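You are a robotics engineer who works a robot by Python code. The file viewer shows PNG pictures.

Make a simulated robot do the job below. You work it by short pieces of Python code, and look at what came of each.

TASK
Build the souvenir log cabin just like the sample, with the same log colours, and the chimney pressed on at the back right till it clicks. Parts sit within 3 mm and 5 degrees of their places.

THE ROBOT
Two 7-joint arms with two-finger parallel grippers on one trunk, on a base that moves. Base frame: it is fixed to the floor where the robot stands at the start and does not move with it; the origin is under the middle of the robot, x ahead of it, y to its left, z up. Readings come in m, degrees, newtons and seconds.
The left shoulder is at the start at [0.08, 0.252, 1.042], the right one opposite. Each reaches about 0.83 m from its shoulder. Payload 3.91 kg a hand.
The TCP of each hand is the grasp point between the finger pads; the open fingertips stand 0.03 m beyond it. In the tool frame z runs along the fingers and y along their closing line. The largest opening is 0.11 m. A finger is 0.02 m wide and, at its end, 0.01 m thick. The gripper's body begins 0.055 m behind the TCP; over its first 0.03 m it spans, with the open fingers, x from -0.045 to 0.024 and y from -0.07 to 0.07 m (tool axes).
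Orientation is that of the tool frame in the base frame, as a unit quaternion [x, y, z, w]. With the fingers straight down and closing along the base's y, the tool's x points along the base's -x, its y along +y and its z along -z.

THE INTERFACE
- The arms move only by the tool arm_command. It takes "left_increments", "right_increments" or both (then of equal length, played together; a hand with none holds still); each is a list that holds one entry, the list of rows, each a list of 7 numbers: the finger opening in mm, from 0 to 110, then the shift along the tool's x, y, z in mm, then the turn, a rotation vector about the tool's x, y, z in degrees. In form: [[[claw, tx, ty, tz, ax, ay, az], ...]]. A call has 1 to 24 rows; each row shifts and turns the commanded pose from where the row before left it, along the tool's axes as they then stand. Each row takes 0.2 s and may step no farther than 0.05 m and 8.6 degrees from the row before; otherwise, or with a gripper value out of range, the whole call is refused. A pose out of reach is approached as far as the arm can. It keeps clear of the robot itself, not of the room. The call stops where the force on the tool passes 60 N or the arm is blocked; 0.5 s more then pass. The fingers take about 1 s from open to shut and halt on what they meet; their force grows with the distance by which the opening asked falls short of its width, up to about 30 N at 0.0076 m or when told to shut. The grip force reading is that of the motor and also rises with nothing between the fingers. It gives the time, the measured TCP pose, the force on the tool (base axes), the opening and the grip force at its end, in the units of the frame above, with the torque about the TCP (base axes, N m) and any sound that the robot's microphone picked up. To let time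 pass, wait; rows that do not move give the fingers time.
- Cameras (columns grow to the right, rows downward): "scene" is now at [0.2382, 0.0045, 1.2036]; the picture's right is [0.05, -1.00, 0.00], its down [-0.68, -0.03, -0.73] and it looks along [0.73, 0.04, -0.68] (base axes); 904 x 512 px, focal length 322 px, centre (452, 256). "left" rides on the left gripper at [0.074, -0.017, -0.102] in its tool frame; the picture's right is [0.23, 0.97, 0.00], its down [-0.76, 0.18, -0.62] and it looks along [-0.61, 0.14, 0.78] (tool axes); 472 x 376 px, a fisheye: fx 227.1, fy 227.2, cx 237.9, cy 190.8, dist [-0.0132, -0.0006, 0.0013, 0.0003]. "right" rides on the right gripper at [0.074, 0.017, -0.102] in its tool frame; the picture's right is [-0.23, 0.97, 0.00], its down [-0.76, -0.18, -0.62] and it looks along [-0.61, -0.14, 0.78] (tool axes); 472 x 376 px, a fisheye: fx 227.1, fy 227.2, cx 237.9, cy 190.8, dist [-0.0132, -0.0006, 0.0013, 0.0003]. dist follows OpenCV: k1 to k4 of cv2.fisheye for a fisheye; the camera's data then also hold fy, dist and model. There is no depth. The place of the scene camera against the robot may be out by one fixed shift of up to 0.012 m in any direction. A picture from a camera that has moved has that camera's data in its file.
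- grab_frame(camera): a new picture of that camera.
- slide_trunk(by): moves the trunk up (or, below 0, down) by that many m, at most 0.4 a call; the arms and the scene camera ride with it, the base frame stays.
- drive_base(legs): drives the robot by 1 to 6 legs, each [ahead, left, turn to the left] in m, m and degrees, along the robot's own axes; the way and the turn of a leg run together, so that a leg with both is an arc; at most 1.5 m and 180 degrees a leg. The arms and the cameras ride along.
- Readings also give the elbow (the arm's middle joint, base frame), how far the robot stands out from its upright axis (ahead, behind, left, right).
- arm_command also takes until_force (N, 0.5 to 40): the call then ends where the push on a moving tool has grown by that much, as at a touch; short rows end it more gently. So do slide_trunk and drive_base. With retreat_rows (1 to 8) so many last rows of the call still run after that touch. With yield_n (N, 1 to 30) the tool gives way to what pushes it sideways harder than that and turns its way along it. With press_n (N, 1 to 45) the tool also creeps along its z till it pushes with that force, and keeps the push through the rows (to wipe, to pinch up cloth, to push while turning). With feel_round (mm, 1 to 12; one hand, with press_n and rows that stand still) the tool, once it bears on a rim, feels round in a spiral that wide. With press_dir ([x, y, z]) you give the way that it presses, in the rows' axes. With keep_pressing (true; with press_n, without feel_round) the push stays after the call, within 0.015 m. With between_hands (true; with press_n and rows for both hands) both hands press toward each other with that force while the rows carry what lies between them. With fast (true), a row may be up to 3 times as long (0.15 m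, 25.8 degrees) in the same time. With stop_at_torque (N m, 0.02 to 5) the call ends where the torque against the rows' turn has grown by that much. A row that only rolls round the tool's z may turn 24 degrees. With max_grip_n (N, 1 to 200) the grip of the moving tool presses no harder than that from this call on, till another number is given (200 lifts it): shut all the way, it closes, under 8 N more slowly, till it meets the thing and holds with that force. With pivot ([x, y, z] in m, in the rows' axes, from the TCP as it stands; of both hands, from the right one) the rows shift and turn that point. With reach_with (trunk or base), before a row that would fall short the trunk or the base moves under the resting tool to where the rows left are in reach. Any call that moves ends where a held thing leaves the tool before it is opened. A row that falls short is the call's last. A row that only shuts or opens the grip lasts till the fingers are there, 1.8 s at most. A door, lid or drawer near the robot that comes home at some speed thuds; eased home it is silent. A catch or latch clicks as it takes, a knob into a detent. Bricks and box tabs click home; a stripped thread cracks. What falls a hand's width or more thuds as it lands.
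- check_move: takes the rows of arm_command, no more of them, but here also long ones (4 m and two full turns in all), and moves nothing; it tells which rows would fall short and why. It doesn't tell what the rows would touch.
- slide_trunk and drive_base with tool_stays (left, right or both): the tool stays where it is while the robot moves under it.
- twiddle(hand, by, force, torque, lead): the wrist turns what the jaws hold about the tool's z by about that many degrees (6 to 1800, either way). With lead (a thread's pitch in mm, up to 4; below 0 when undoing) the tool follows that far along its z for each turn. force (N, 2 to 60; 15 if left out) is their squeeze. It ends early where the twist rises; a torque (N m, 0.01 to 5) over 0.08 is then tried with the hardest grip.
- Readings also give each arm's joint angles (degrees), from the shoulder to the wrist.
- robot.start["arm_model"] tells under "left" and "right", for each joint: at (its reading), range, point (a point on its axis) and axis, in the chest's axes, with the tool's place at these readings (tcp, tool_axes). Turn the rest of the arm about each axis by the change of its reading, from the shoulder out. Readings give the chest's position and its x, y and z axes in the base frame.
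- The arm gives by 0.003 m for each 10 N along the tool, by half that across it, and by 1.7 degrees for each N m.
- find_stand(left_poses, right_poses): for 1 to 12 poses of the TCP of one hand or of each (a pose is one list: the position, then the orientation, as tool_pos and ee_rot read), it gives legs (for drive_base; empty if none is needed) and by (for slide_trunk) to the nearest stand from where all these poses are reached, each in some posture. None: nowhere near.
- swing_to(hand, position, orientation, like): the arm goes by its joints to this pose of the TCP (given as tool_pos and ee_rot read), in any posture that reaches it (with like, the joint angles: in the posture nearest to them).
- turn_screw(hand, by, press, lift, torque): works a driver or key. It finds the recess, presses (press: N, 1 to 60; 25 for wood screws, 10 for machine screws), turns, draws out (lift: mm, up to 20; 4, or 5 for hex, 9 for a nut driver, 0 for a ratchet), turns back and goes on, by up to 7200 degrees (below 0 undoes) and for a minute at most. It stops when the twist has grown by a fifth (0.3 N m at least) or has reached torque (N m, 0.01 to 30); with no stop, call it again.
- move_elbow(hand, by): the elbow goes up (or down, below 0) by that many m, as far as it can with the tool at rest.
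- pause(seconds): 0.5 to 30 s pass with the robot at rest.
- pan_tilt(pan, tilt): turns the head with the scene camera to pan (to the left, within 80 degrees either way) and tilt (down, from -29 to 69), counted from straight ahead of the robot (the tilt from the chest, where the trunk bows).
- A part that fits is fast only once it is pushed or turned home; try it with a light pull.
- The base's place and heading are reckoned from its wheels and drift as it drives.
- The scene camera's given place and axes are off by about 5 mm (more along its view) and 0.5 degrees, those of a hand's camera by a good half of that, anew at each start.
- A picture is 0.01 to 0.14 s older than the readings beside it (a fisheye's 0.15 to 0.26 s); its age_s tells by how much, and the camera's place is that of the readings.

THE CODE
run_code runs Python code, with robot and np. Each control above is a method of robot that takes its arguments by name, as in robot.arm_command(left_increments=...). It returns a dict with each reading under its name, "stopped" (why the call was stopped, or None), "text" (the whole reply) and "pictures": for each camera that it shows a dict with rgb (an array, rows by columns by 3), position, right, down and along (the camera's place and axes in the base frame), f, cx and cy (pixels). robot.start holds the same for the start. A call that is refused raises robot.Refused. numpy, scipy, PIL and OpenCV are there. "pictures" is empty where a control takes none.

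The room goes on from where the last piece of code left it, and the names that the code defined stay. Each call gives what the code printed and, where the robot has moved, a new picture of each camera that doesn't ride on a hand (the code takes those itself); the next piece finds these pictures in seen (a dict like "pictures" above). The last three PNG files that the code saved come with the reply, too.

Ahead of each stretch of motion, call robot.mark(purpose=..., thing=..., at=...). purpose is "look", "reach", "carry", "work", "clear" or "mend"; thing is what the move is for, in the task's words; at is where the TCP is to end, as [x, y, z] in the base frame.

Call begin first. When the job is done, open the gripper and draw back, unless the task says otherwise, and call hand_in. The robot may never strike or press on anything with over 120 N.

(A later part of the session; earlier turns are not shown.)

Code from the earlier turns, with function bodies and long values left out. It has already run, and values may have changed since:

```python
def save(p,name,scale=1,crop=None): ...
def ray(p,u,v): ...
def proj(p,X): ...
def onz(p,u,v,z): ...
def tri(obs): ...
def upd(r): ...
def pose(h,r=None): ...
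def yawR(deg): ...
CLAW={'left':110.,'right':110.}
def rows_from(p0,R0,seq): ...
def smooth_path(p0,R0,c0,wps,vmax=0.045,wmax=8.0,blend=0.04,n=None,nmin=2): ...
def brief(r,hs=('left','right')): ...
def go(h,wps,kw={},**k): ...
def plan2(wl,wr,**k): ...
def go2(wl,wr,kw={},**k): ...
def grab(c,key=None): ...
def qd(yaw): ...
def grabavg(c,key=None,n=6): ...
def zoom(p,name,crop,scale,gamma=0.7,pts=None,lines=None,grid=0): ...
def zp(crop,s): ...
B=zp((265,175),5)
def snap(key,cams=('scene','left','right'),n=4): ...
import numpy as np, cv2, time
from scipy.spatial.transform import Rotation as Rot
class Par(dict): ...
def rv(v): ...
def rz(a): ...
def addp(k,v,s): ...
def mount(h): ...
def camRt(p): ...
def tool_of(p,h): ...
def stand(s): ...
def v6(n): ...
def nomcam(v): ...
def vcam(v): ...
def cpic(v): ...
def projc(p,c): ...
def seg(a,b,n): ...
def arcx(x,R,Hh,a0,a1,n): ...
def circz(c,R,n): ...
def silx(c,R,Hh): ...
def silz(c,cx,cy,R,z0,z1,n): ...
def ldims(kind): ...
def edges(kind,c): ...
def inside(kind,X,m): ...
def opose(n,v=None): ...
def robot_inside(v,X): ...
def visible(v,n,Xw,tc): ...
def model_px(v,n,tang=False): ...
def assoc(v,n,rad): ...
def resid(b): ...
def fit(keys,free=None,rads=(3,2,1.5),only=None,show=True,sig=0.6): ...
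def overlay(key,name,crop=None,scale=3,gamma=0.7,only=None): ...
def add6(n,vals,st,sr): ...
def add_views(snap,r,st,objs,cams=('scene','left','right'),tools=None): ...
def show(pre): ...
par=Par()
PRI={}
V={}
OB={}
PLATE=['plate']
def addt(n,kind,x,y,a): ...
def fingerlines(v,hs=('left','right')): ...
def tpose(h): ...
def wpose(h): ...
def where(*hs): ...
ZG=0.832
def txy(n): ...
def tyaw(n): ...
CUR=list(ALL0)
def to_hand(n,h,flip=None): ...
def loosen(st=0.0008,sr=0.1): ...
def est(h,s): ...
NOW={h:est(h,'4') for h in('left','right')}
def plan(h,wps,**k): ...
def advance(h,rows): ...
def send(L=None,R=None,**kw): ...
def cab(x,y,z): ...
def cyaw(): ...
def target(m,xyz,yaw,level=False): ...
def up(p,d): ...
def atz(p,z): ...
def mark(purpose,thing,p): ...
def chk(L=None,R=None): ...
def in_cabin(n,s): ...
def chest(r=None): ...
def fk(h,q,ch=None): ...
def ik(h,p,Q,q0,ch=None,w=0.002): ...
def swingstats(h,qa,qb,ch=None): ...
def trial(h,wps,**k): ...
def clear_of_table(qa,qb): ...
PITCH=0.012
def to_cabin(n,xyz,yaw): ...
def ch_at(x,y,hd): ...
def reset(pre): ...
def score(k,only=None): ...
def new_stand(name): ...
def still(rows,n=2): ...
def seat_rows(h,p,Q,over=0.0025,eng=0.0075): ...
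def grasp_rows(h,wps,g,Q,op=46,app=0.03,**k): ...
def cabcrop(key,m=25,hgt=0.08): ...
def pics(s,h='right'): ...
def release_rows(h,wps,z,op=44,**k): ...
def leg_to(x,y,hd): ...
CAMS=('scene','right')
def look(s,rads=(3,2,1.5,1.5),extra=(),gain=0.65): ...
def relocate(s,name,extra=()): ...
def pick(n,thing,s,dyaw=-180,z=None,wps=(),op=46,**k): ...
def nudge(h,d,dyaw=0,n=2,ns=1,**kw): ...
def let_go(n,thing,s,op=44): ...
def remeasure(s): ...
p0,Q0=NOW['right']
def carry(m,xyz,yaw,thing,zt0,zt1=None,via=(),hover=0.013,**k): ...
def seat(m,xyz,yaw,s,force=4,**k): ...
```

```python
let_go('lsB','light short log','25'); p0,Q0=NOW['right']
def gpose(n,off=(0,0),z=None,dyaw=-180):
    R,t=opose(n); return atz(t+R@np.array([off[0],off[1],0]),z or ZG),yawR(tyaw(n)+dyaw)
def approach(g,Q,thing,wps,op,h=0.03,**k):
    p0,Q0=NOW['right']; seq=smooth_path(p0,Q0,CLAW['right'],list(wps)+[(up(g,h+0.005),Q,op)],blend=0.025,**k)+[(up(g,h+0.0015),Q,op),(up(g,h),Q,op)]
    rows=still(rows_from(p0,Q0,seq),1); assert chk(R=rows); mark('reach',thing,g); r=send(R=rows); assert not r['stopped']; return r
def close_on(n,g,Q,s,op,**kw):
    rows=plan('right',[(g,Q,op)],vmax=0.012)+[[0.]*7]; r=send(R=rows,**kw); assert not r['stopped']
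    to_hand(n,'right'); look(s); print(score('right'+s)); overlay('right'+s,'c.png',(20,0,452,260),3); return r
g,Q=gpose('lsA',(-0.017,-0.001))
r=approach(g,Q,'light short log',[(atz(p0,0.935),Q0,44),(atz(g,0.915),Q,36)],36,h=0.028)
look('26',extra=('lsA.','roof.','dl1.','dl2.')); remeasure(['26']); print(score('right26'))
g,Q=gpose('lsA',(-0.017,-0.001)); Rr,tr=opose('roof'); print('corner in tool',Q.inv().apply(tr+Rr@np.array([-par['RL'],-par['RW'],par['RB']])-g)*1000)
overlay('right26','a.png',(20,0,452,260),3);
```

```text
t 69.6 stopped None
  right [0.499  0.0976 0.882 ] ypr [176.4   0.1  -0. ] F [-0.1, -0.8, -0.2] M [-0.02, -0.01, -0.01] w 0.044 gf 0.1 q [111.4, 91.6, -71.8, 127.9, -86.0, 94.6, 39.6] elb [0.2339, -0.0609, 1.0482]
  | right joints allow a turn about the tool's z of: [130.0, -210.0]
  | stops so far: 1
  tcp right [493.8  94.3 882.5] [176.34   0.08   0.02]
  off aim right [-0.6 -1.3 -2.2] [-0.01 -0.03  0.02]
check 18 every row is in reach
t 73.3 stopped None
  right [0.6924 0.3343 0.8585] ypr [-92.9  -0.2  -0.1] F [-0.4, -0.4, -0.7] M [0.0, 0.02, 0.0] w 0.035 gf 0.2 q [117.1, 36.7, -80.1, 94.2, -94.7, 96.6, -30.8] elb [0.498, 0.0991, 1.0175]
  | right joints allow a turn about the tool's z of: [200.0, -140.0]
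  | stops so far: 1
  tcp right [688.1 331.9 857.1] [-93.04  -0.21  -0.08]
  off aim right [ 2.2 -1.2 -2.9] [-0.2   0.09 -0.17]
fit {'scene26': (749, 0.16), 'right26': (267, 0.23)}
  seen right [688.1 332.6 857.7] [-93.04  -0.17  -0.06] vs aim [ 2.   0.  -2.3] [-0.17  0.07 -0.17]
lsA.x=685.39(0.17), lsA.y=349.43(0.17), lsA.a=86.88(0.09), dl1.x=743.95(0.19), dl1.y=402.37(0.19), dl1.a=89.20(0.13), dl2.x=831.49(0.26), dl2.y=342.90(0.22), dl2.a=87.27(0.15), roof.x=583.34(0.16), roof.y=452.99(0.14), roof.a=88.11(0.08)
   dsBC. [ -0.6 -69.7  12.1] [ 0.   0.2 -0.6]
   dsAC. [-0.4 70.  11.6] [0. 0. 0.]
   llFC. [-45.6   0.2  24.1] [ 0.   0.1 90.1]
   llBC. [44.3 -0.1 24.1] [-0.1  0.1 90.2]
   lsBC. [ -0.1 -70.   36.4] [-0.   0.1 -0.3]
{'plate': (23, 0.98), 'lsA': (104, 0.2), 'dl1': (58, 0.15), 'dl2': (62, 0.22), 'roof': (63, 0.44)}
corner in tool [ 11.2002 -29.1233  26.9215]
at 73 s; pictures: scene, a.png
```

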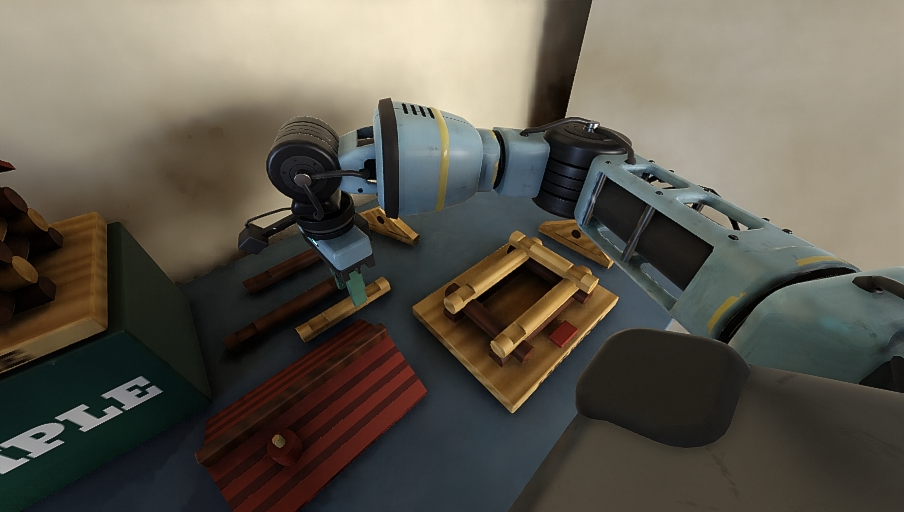

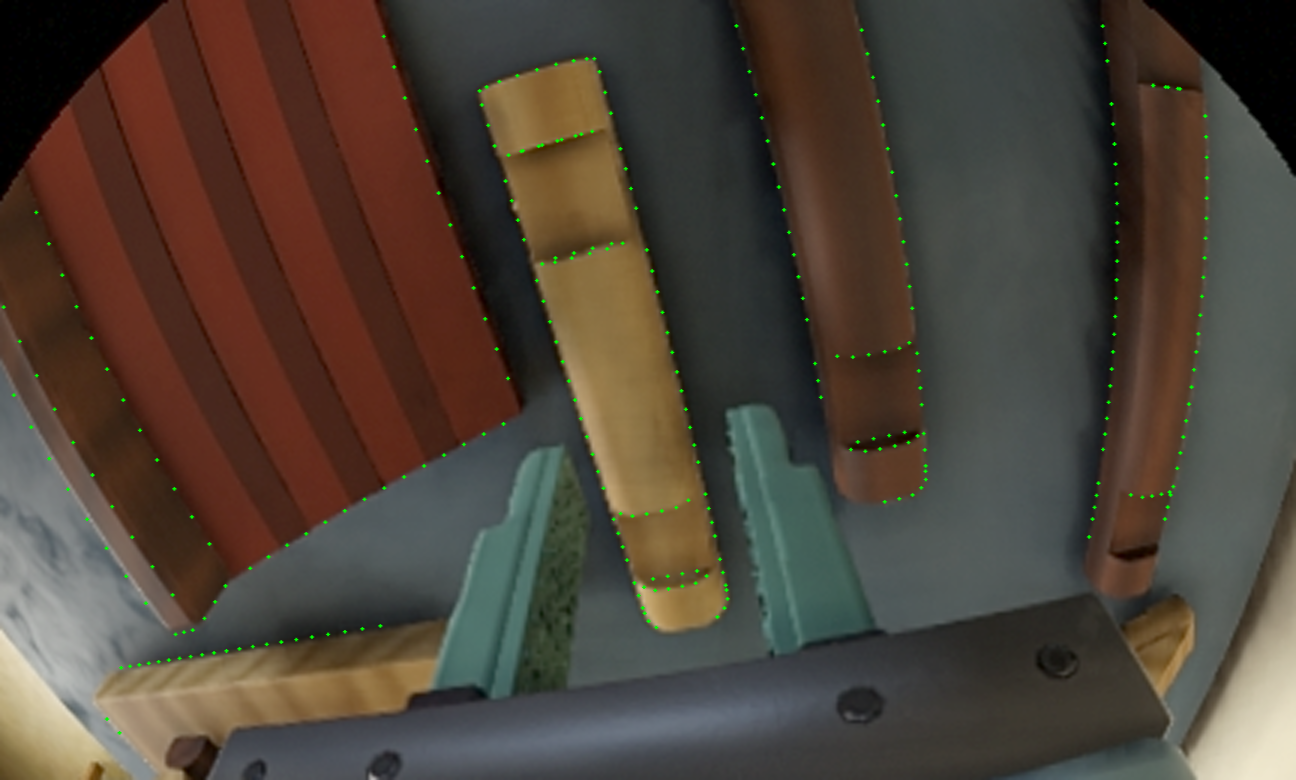

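```python
g,Q=gpose('lsA',(-0.0185,-0.001))
r=close_on('lsA',g,Q,'27',36)
assert 0.021<r['right_gripper_width']<0.025
carry('lsAH',(-0.0004,0.070,3*PITCH),-180,'light short log',0.93,0.935)
look('28',gain=0.5); in_cabin('lsAH','28'); print(score('right28')); pics('28')
```

```text
t 74.9 stopped None
  right [0.6918 0.3328 0.831 ] ypr [-92.9  -0.2  -0.1] F [-0.1, -0.1, 0.3] M [-0.05, -0.04, 0.0] w 0.0226 gf 30.1 q [114.6, 37.2, -81.2, 94.5, -96.8, 94.2, -31.0] elb [0.4971, 0.0966, 1.0017]
  | right joints allow a turn about the tool's z of: [200.0, -140.0]
  | stops so far: 1
  tcp right [686.2 329.9 828.9] [-93.    -0.24  -0.13]
  off aim right [ 1.7 -1.4 -2.8] [-0.23  0.14  0.12]
lsAH [19.5626 -1.8302 19.6759]
fit {'scene27': (687, 0.14), 'right27': (193, 0.22)}
  seen right [686.7 330.1 830.5] [-93.    -0.24  -0.09] vs aim [ 1.3 -0.8 -1.5] [-0.24  0.1   0.13]
lsAH.x=19.30(0.07), lsAH.y=0.36(0.11), lsAH.z=21.18(0.24), lsAH.rx=-0.48(2.70), lsAH.ry=-0.32(0.32), lsAH.a=-0.20(0.14)
{'plate': (5, 1.31), 'dl1': (65, 0.19), 'dl2': (36, 0.21), 'roof': (51, 0.38), 'lsAH': (64, 0.2)}
check 20 every row is in reach
t 79.0 stopped None
  right [0.4875 0.2412 0.8957] ypr [176.4   0.3  -0.1] F [0.0, 0.3, -0.5] M [-0.01, 0.03, 0.01] w 0.0226 gf 30.6 q [122.3, 71.4, -79.2, 139.8, -82.9, 96.4, 72.1] elb [0.3485, -0.0335, 1.0468]
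  | right joints allow a turn about the tool's z of: [100.0, -240.0]
  | stops so far: 1
  tcp right [483.2 239.  895.7] [176.1    0.26  -0.23]
  off aim right [-2.   1.3 -0.8] [ 0.21 -0.28  0.04]
fit {'scene28': (645, 0.15), 'right28': (375, 0.28)}
  seen right [484.4 239.5 896.8] [176.06   0.31  -0.2 ] vs aim [-0.9  2.1  0.9] [ 0.18 -0.33 -0.  ]
lsAH.x=19.23(0.08), lsAH.y=0.11(0.10), lsAH.z=21.87(0.24), lsAH.rx=0.17(2.90), lsAH.ry=-0.19(0.30), lsAH.a=-0.09(0.12)
   lsAH in cabin [-1.42 72.37 49.31] [ 0.1  -0.51  0.37]
{'plate': (28, 0.35), 'sillF': (9, 0.08), 'gR': (17, 0.24), 'roof': (160, 0.32), 'dsBC': (19, 0.27), 'dsAC': (11, 0.45), 'llFC': (39, 0.24), 'llBC': (61, 0.35), 'lsBC': (61, 0.4), 'lsAH': (64, 0.25)}
at 79 s; pictures: scene, c.png, a.png, b.png
```

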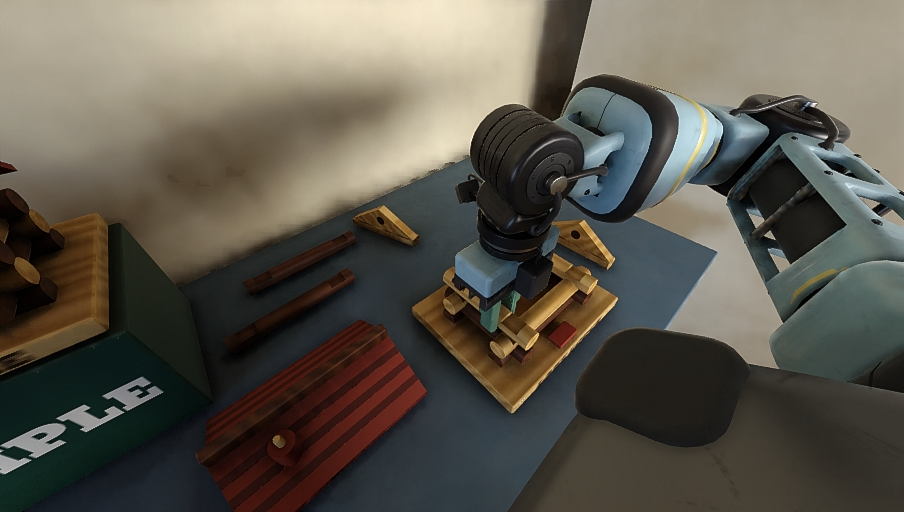

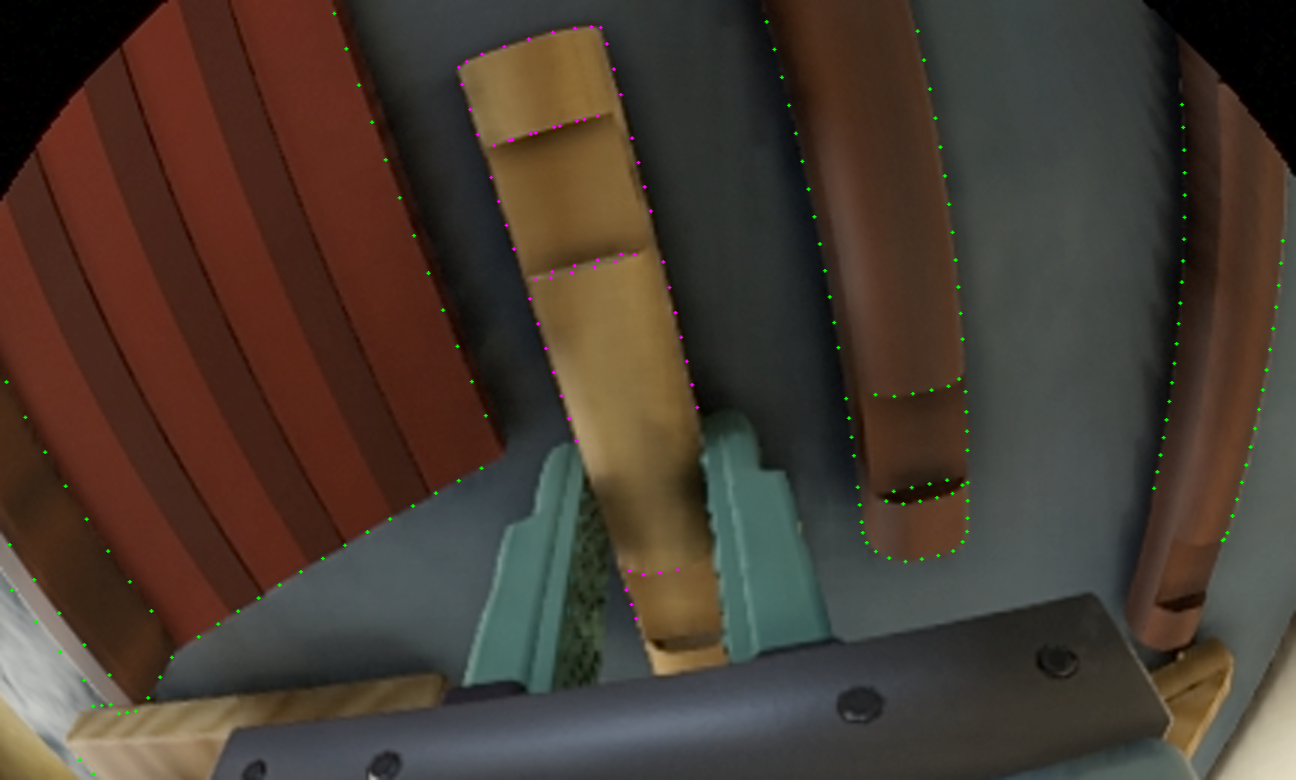

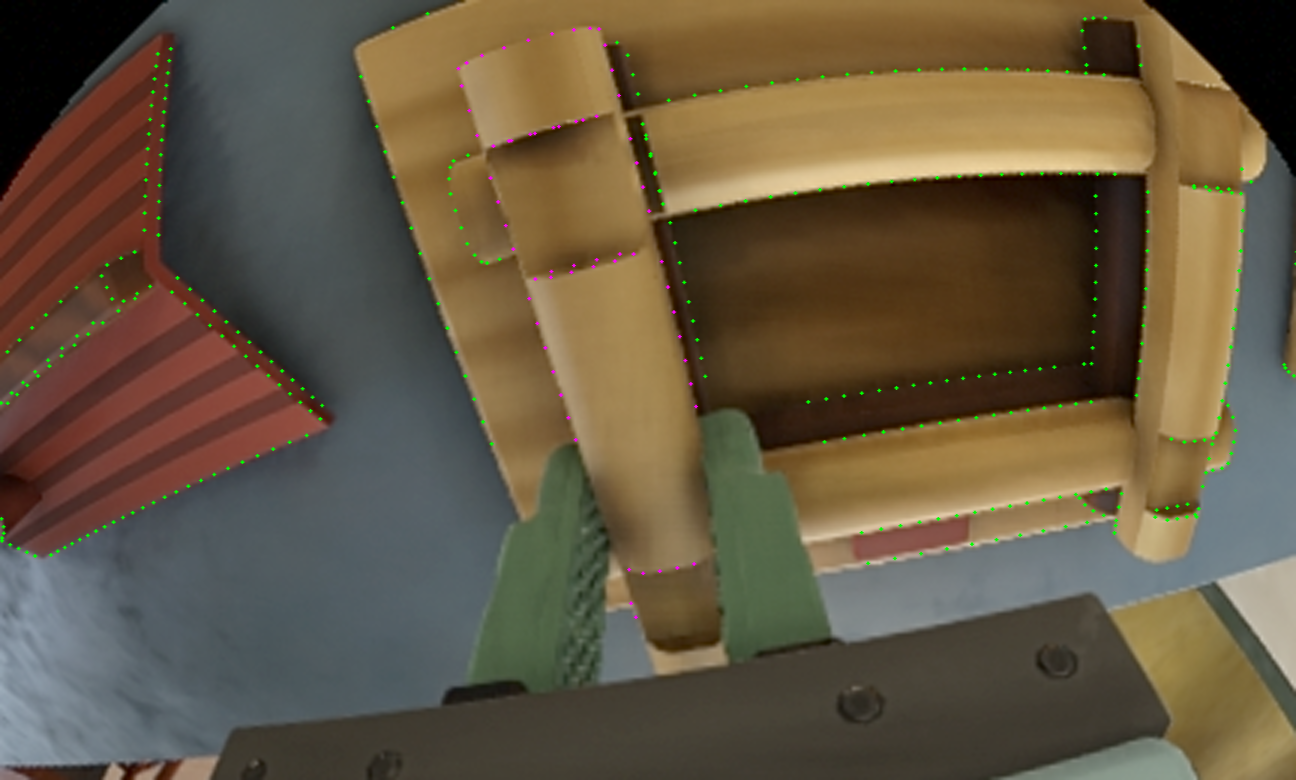

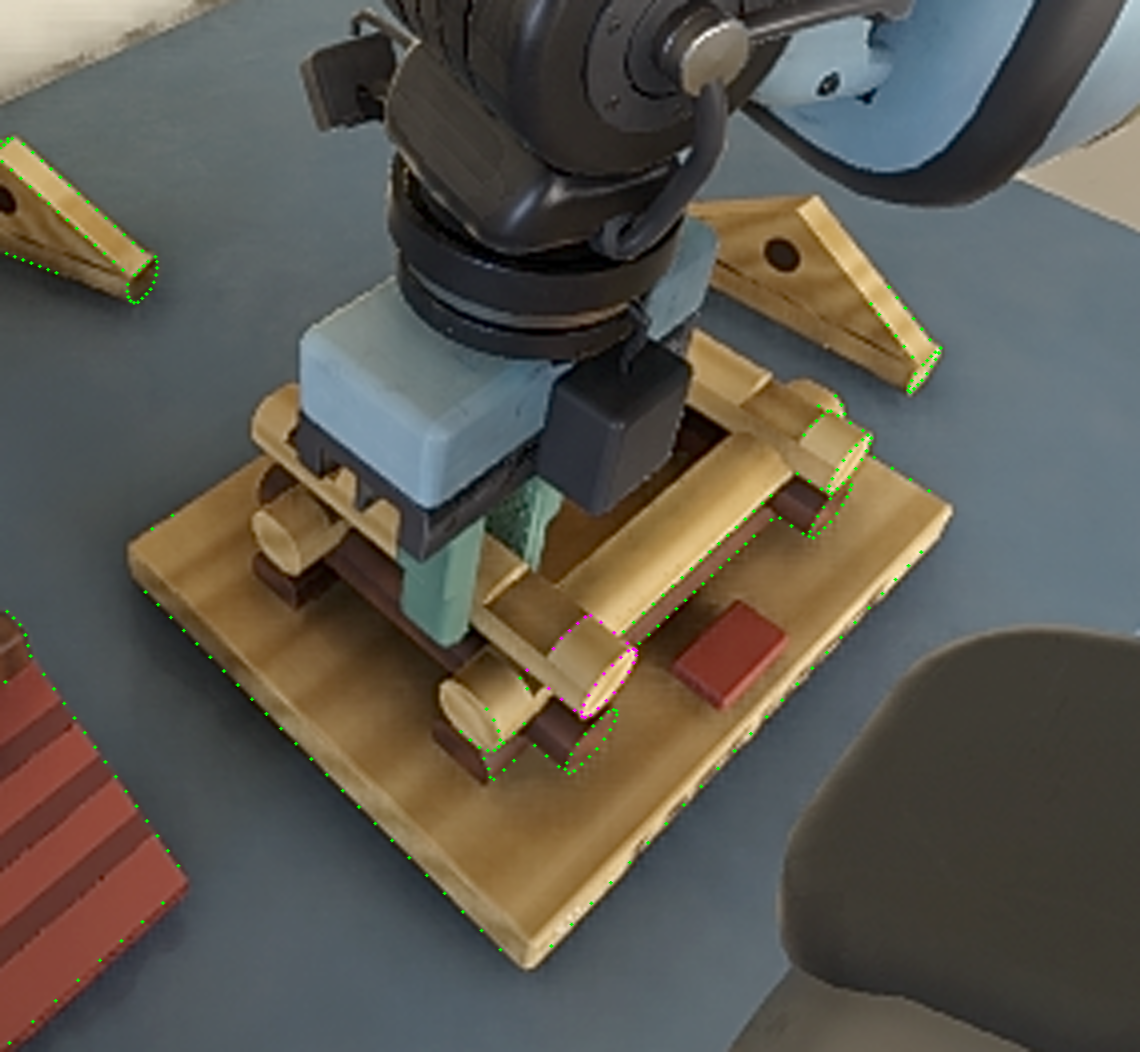

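```python
def err(m,xyz,s):
    R,t=opose(m,V['scene'+s]); Rp,_=opose(PLATE[0]); return (Rp.T@(t-cab(*xyz)))*1000
def lower(m,xyz,yaw,s,h=0.008):
    p,Q=target(m,xyz,yaw); p0,Q0=NOW['right']; h0=p0[2]-p[2]
    b=rows_from(p0,Q0,[(up(p,h+(h0-h)*0.55),Q,0),(up(p,h+(h0-h)*0.2),Q,0),(up(p,h),Q,0)])
    r=send(R=b,until_force=4); look(s,gain=0.85); in_cabin(m,s); return r
T=(-0.0003,0.070,3*PITCH)
r=lower('lsAH',T,-180.2,'29'); e=err('lsAH',T,'29'); print(e)
if not r['stopped'] and np.abs(e[:2]).max()<1.6: r=seat('lsAH',T,-180.2,'30',eng=0.0065)
```

```text
t 79.9 stopped None
  right [0.4886 0.2395 0.8908] ypr [175.9   0.    0.2] F [-0.1, 0.4, -0.2] M [-0.02, 0.0, -0.04] w 0.0226 gf 30.1 q [121.7, 71.5, -79.5, 139.7, -83.6, 96.2, 72.2] elb [0.3469, -0.0303, 1.0424]
  | right joints allow a turn about the tool's z of: [100.0, -240.0]
  | stops so far: 1
  tcp right [482.8 237.8 890.5] [175.77  -0.01   0.09]
  off aim right [-1.8  0.  -1.6] [-0.09  0.02  0.01]
fit {'scene29': (640, 0.14), 'right29': (361, 0.27)}
  seen right [484.7 238.1 891.6] [175.68   0.07   0.1 ] vs aim [-0.8  0.9 -0. ] [-0.11 -0.06 -0.08]
lsAH.x=19.21(0.08), lsAH.y=0.13(0.10), lsAH.z=21.91(0.25), lsAH.rx=0.14(2.90), lsAH.ry=-0.04(0.30), lsAH.a=-0.00(0.12)
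   lsAH in cabin [-1.16 70.72 43.96] [-0.19 -0.11  0.04]
[-0.8608  0.7151  7.9564]
t 81.6 stopped stopped in row 5 (right hand): the force on the tool changed by as much as was asked; the commanded pose now lies on the row's line, as far along as the tool got
  right [0.4912 0.2384 0.8833] ypr [175.9   0.    0.2] F [1.2, 0.0, 1.0] M [0.02, 0.07, 0.01] w 0.0226 gf 30.1 q [120.4, 71.7, -80.0, 139.5, -85.1, 95.4, 71.6] elb [0.3447, -0.0295, 1.0434]
  | right joints allow a turn about the tool's z of: [100.0, -240.0]
  | stops so far: 1
  | stopped in row 5 (right hand): the force on the tool changed by as much as was asked; the commanded pose now lies on the row's line, as far along as the tool got
  tcp right [485.6 236.6 882.3] [175.84  -0.03   0.03]
  off aim right [ 0.8 -1.2  1. ] [-0.03  0.03  0.16]
fit {'scene30': (642, 0.17), 'right30': (308, 0.27)}
  seen right [485.8 236.9 883.1] [175.76  -0.02   0.04] vs aim [ 0.3 -0.4  0.9] [-0.04  0.02  0.08]
lsAH.x=19.31(0.08), lsAH.y=0.17(0.10), lsAH.z=21.76(0.27), lsAH.rx=0.21(2.91), lsAH.ry=0.41(0.32), lsAH.a=-0.05(0.12)
   lsAH in cabin [ 0.13 69.63 35.58] [-0.16  0.42  0.17]
at 82 s; pictures: scene, a.png, b.png
```

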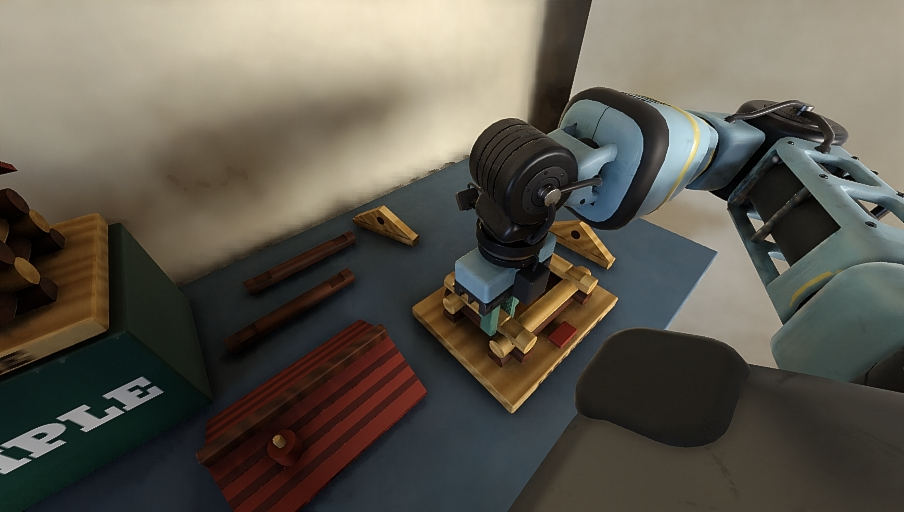

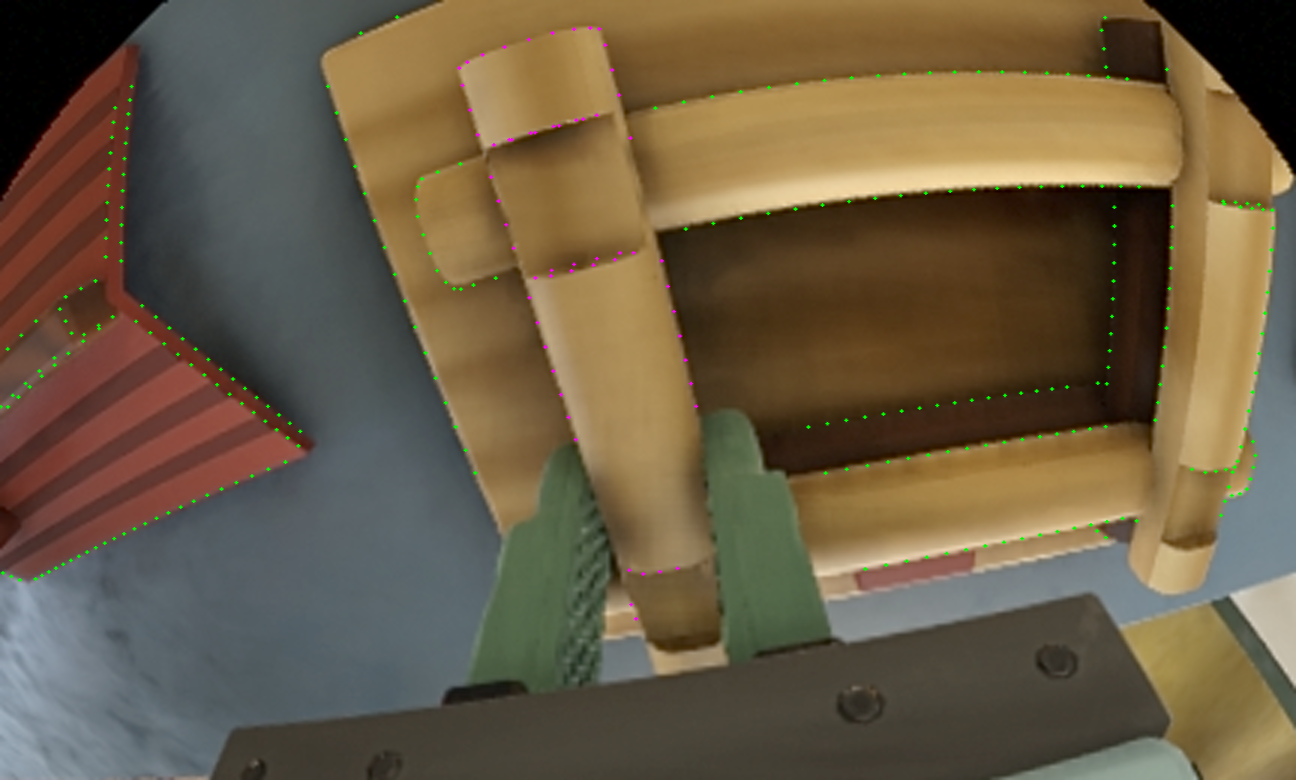

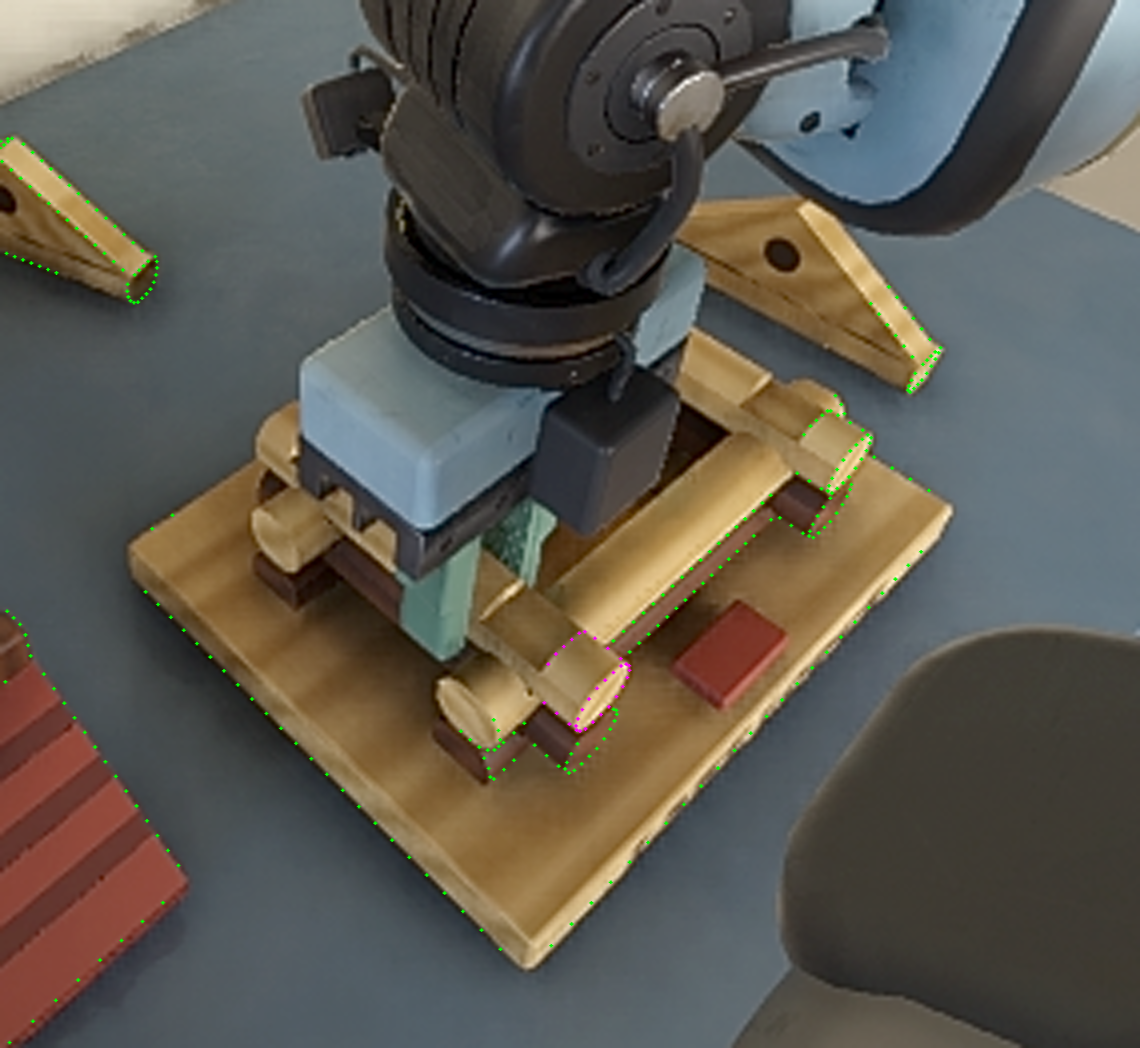

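```python
c2=cpic('scene5'); box=[onz(c2,*B(315,370),par['zt']),onz(c2,*B(513,75),par['zt'])]; print('sample box side',box)
assert np.interp(0.77,[box[0][0],box[1][0]],[box[0][1],box[1][1]])>0.525
let_go('lsA','light short log','30'); p0,Q0=NOW['right']
r=pick('dl1','dark long log','31',z=ZG+0.0012,wps=[(atz(p0,0.935),Q0,44),(txy('dl1')+[0.92],yawR(tyaw('dl1')-180),46)]); remeasure(['31'])
assert 0.021<r['right_gripper_width']<0.025
T=(-0.045,0,4*PITCH)
carry('dl1H',T,-90,'dark long log',0.935,0.945)
look('32',gain=0.6); in_cabin('dl1H','32'); print(score('right32')); pics('32')
```

```text
sample box side [array([0.6893, 0.5457, 0.7976]), array([0.9   , 0.5192, 0.7976])]
t 82.2 stopped None
  right [0.4912 0.2383 0.8832] ypr [175.9   0.    0.2] F [0.8, -0.4, -0.2] M [-0.01, 0.0, -0.01] w 0.044 gf 0.1 q [120.4, 71.7, -80.1, 139.5, -85.1, 95.4, 71.6] elb [0.3447, -0.0295, 1.0434]
  | right joints allow a turn about the tool's z of: [100.0, -240.0]
  | stops so far: 1
  tcp right [485.5 236.7 882.3] [175.84  -0.06   0.02]
  off aim right [ 0.6 -1.  -0.6] [0.01 0.05 0.11]
check 19 every row is in reach
t 86.9 stopped None
  right [0.7478 0.4038 0.8321] ypr [-90.6   0.    0. ] F [-0.2, 0.5, -0.2] M [-0.01, -0.01, 0.02] w 0.0229 gf 30.2 q [116.8, 21.1, -83.0, 73.6, -97.1, 92.8, -37.7] elb [0.535, 0.1816, 1.0122]
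  | right joints allow a turn about the tool's z of: [210.0, -130.0]
  | stops so far: 1
  tcp right [743.8 400.2 831.3] [-90.72  -0.08  -0.08]
  off aim right [ 0.1 -2.3 -2.2] [-0.07  0.08  0.08]
dl1H [ 2.2282  0.1043 22.1549]
fit {'scene31': (516, 0.21), 'right31': (106, 0.23)}
  seen right [744.8 399.7 832.5] [-90.72  -0.11  -0.03] vs aim [ 0.8 -2.7 -0.7] [-0.11  0.04  0.08]
dl1H.x=2.39(0.13), dl1H.y=0.24(0.11), dl1H.z=23.02(0.29), dl1H.rx=0.01(2.76), dl1H.ry=-0.32(0.22), dl1H.a=-0.02(0.11)
{'dl2': (59, 0.22), 'roof': (68, 0.4), 'dl1H': (53, 0.37)}
   dsBC. [ -0.6 -69.7  12.1] [ 0.   0.2 -0.6]
   dsAC. [-0.4 70.1 11.5] [ 0.  0. -0.]
   llFC. [-45.4   0.4  24.1] [ 0.   0.  89.8]
   llBC. [44.4  0.1 24.1] [-0.1 -0.1 89.8]
   lsBC. [ -0.1 -70.   36.4] [-0.   0.1 -0.3]
   lsAC. [ 0.2 69.8 36.3] [-0.   0.1 -0.3]
check 17 every row is in reach
t 90.4 stopped None
  right [0.4614 0.1701 0.9092] ypr [-93.6   0.2  -0.4] F [-0.1, -0.3, -0.8] M [0.02, 0.03, 0.0] w 0.0229 gf 30.0 q [118.0, 87.6, -72.5, 140.7, -80.1, 98.0, -33.1] elb [0.2584, -0.0545, 1.0506]
  | right joints allow a turn about the tool's z of: [200.0, -140.0]
  | stops so far: 1
  tcp right [454.4 167.4 907.7] [-93.87   0.2   -0.39]
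  off aim right [ 1.1  0.6 -1.9] [0.22 0.38 0.24]
fit {'scene32': (677, 0.17), 'right32': (205, 0.3)}
  seen right [454.7 168.6 908.1] [-93.86   0.24  -0.34] vs aim [ 0.2  1.8 -1.7] [0.27 0.32 0.25]
dl1H.x=2.16(0.13), dl1H.y=0.68(0.16), dl1H.z=22.65(0.58), dl1H.rx=0.06(2.90), dl1H.ry=0.07(0.47), dl1H.a=-0.34(0.14)
   dl1H in cabin [-44.68   1.69  59.69] [89.93 -0.17  0.4 ]
{'plate': (29, 0.4), 'sillB': (19, 0.17), 'gL': (4, 1.49), 'dsBC': (8, 0.4), 'llBC': (44, 0.2), 'lsBC': (11, 0.77), 'lsAC': (75, 0.44), 'dl1H': (52, 0.39)}
at 90 s; pictures: scene, c.png, a.png, b.png
```

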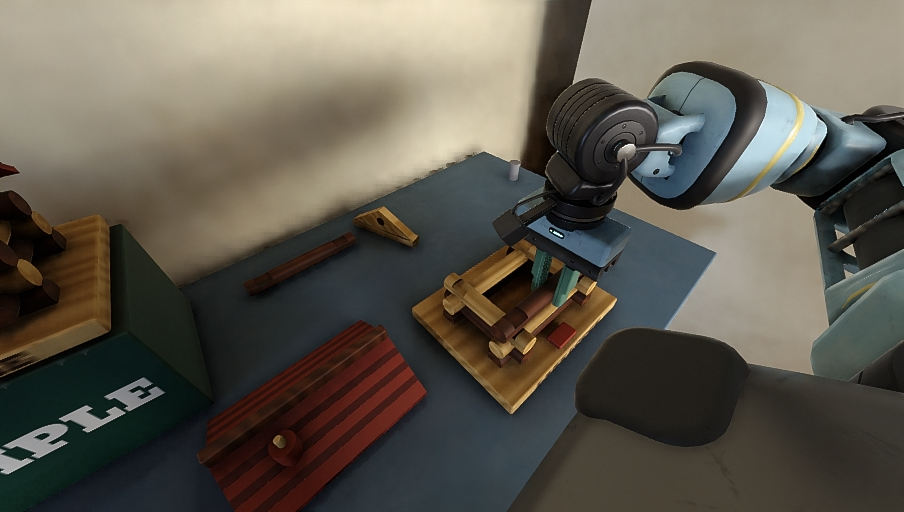

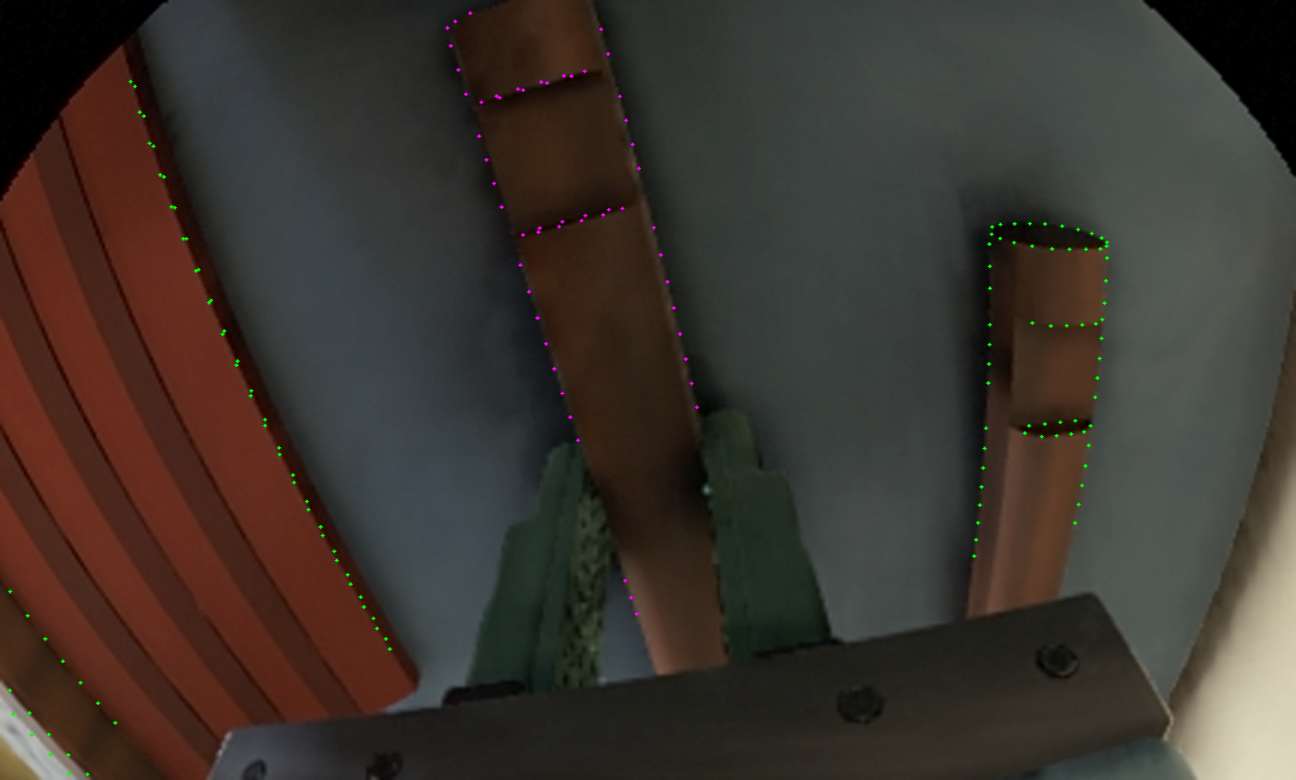

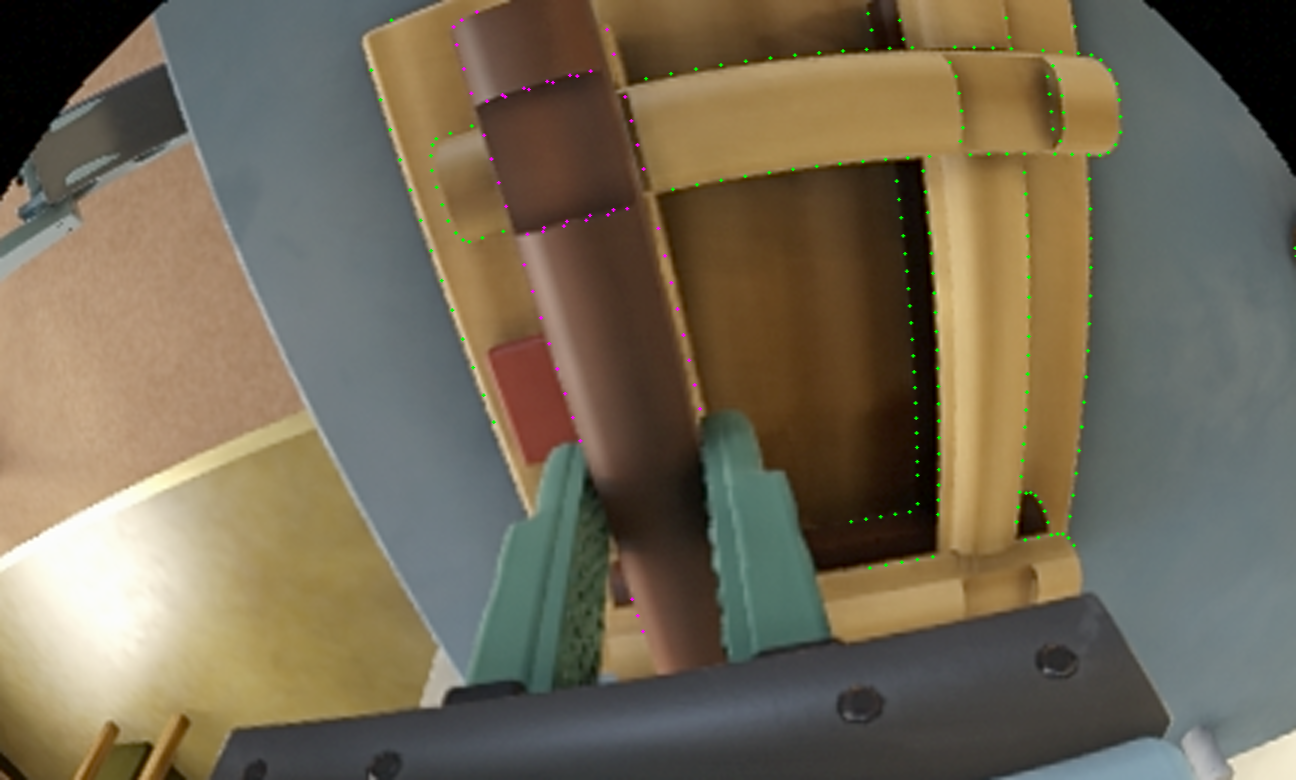

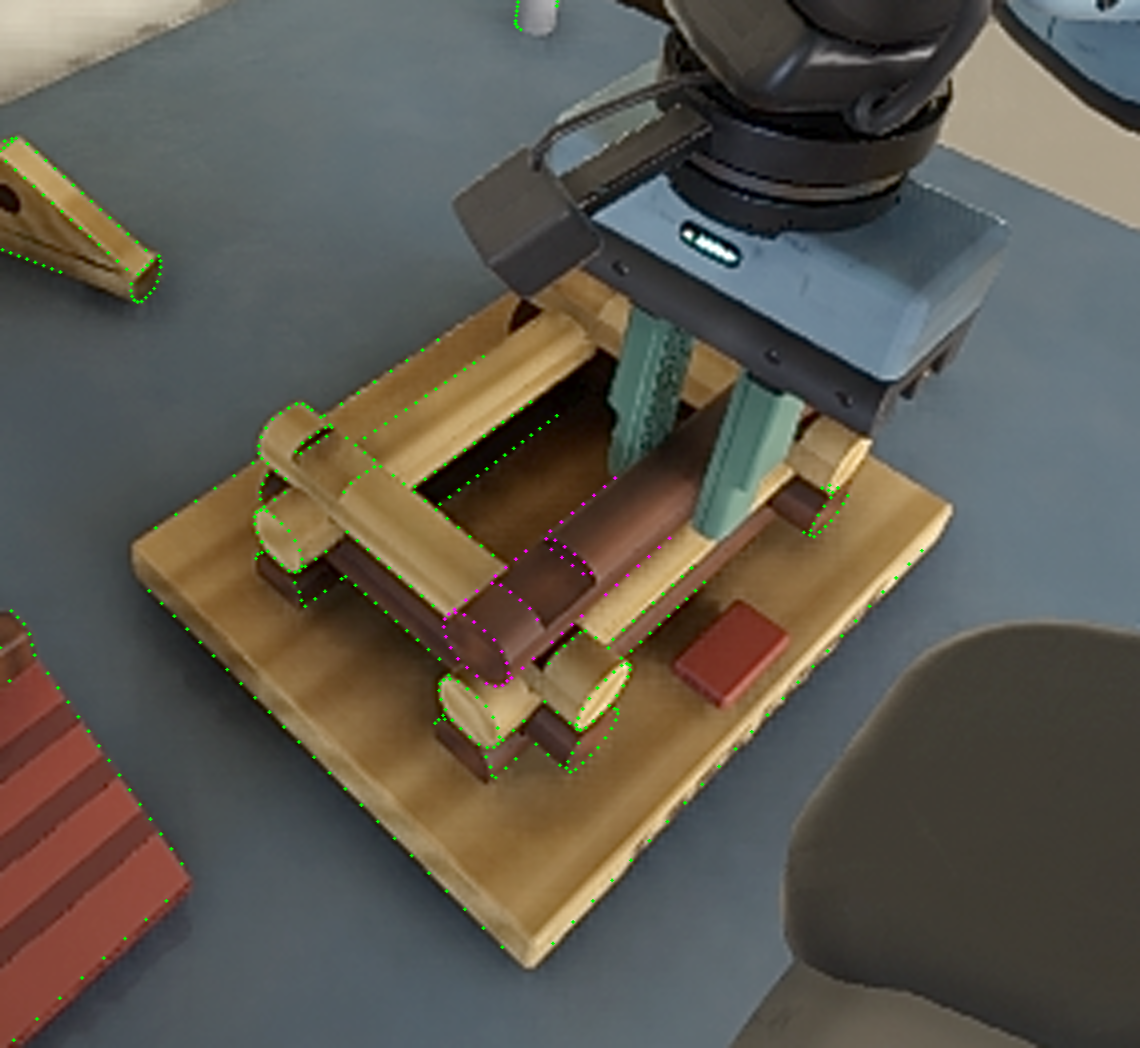

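```python
def pin(m,**vals):
    for k,s in(('y',0.00006),('a',np.radians(0.05)),('x',0.0003),('z',0.0005)):
        addp(m+'.'+k,vals.get(k,par[m+'.'+k]),s)
pin('dl1H',y=0.0002,a=0.0,x=0.0023,z=0.023)
fit(['scene32','right32'],rads=(1.5,1.5),free=lambda k:k.startswith(('v_scene32.','v_right32.','dl1H.'))); in_cabin('dl1H','32')
r=lower('dl1H',T,-90,'33'); e=err('dl1H',T,'33'); print(e)
if not r['stopped'] and np.abs(e[:2]).max()<1.6: r=seat('dl1H',T,-90,'34',eng=0.0065)
```

```text
fit {'scene32': (678, 0.16), 'right32': (212, 0.34)}
   dl1H in cabin [-45.09   1.89  59.44] [90.24 -0.76  0.71]
t 91.3 stopped None
  right [0.459  0.1684 0.9048] ypr [-94.1  -0.1  -0.1] F [-0.1, 0.3, -0.3] M [0.03, -0.01, 0.03] w 0.0229 gf 29.3 q [117.4, 88.0, -72.8, 141.0, -81.2, 97.5, -32.7] elb [0.253, -0.0583, 1.0516]
  | right joints allow a turn about the tool's z of: [200.0, -140.0]
  | stops so far: 1
  tcp right [454.8 166.5 903.4] [-94.38  -0.07  -0.08]
  off aim right [ 0.1 -0.7 -1.2] [-0.06  0.08 -0.27]
fit {'scene33': (681, 0.17), 'right33': (201, 0.38)}
  seen right [454.9 166.6 904.2] [-94.41  -0.06  -0.06] vs aim [ 0.3 -0.3 -0.5] [-0.06  0.07 -0.29]
dl1H.x=2.28(0.11), dl1H.y=0.26(0.05), dl1H.z=23.06(0.39), dl1H.rx=-0.16(2.89), dl1H.ry=0.12(0.35), dl1H.a=-0.03(0.04)
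   dl1H in cabin [-44.66  -0.29  55.39] [89.69  0.18 -0.1 ]
[ 0.3431 -0.2915  7.388 ]
t 93.1 stopped stopped in row 5 (right hand): the force on the tool changed by as much as was asked; the commanded pose now lies on the row's line, as far along as the tool got
  right [0.458  0.1704 0.8967] ypr [-94.1  -0.1  -0.1] F [-0.4, -0.3, 0.8] M [0.02, -0.03, -0.02] w 0.0229 gf 30.1 q [116.3, 88.2, -73.4, 141.5, -82.5, 96.3, -32.7] elb [0.2521, -0.0562, 1.0496]
  | right joints allow a turn about the tool's z of: [200.0, -130.0]
  | stops so far: 1
  | stopped in row 5 (right hand): the force on the tool changed by as much as was asked; the commanded pose now lies on the row's line, as far along as the tool got
  tcp right [453.6 166.2 896.7] [-94.28  -0.01  -0.15]
  off aim right [-0.9  0.1  1.8] [ 0.    0.15 -0.18]
fit {'scene34': (661, 0.18), 'right34': (193, 0.31)}
  seen right [454.  167.4 897.4] [-94.28   0.03  -0.14] vs aim [-0.6  0.5  1.3] [ 0.04  0.13 -0.18]
dl1H.x=2.32(0.11), dl1H.y=0.27(0.05), dl1H.z=23.10(0.37), dl1H.rx=-0.77(2.89), dl1H.ry=0.48(0.34), dl1H.a=-0.05(0.05)
   dl1H in cabin [-45.65   0.51  48.56] [89.8   0.45 -0.63]
at 93 s; pictures: scene, a.png, b.png
```

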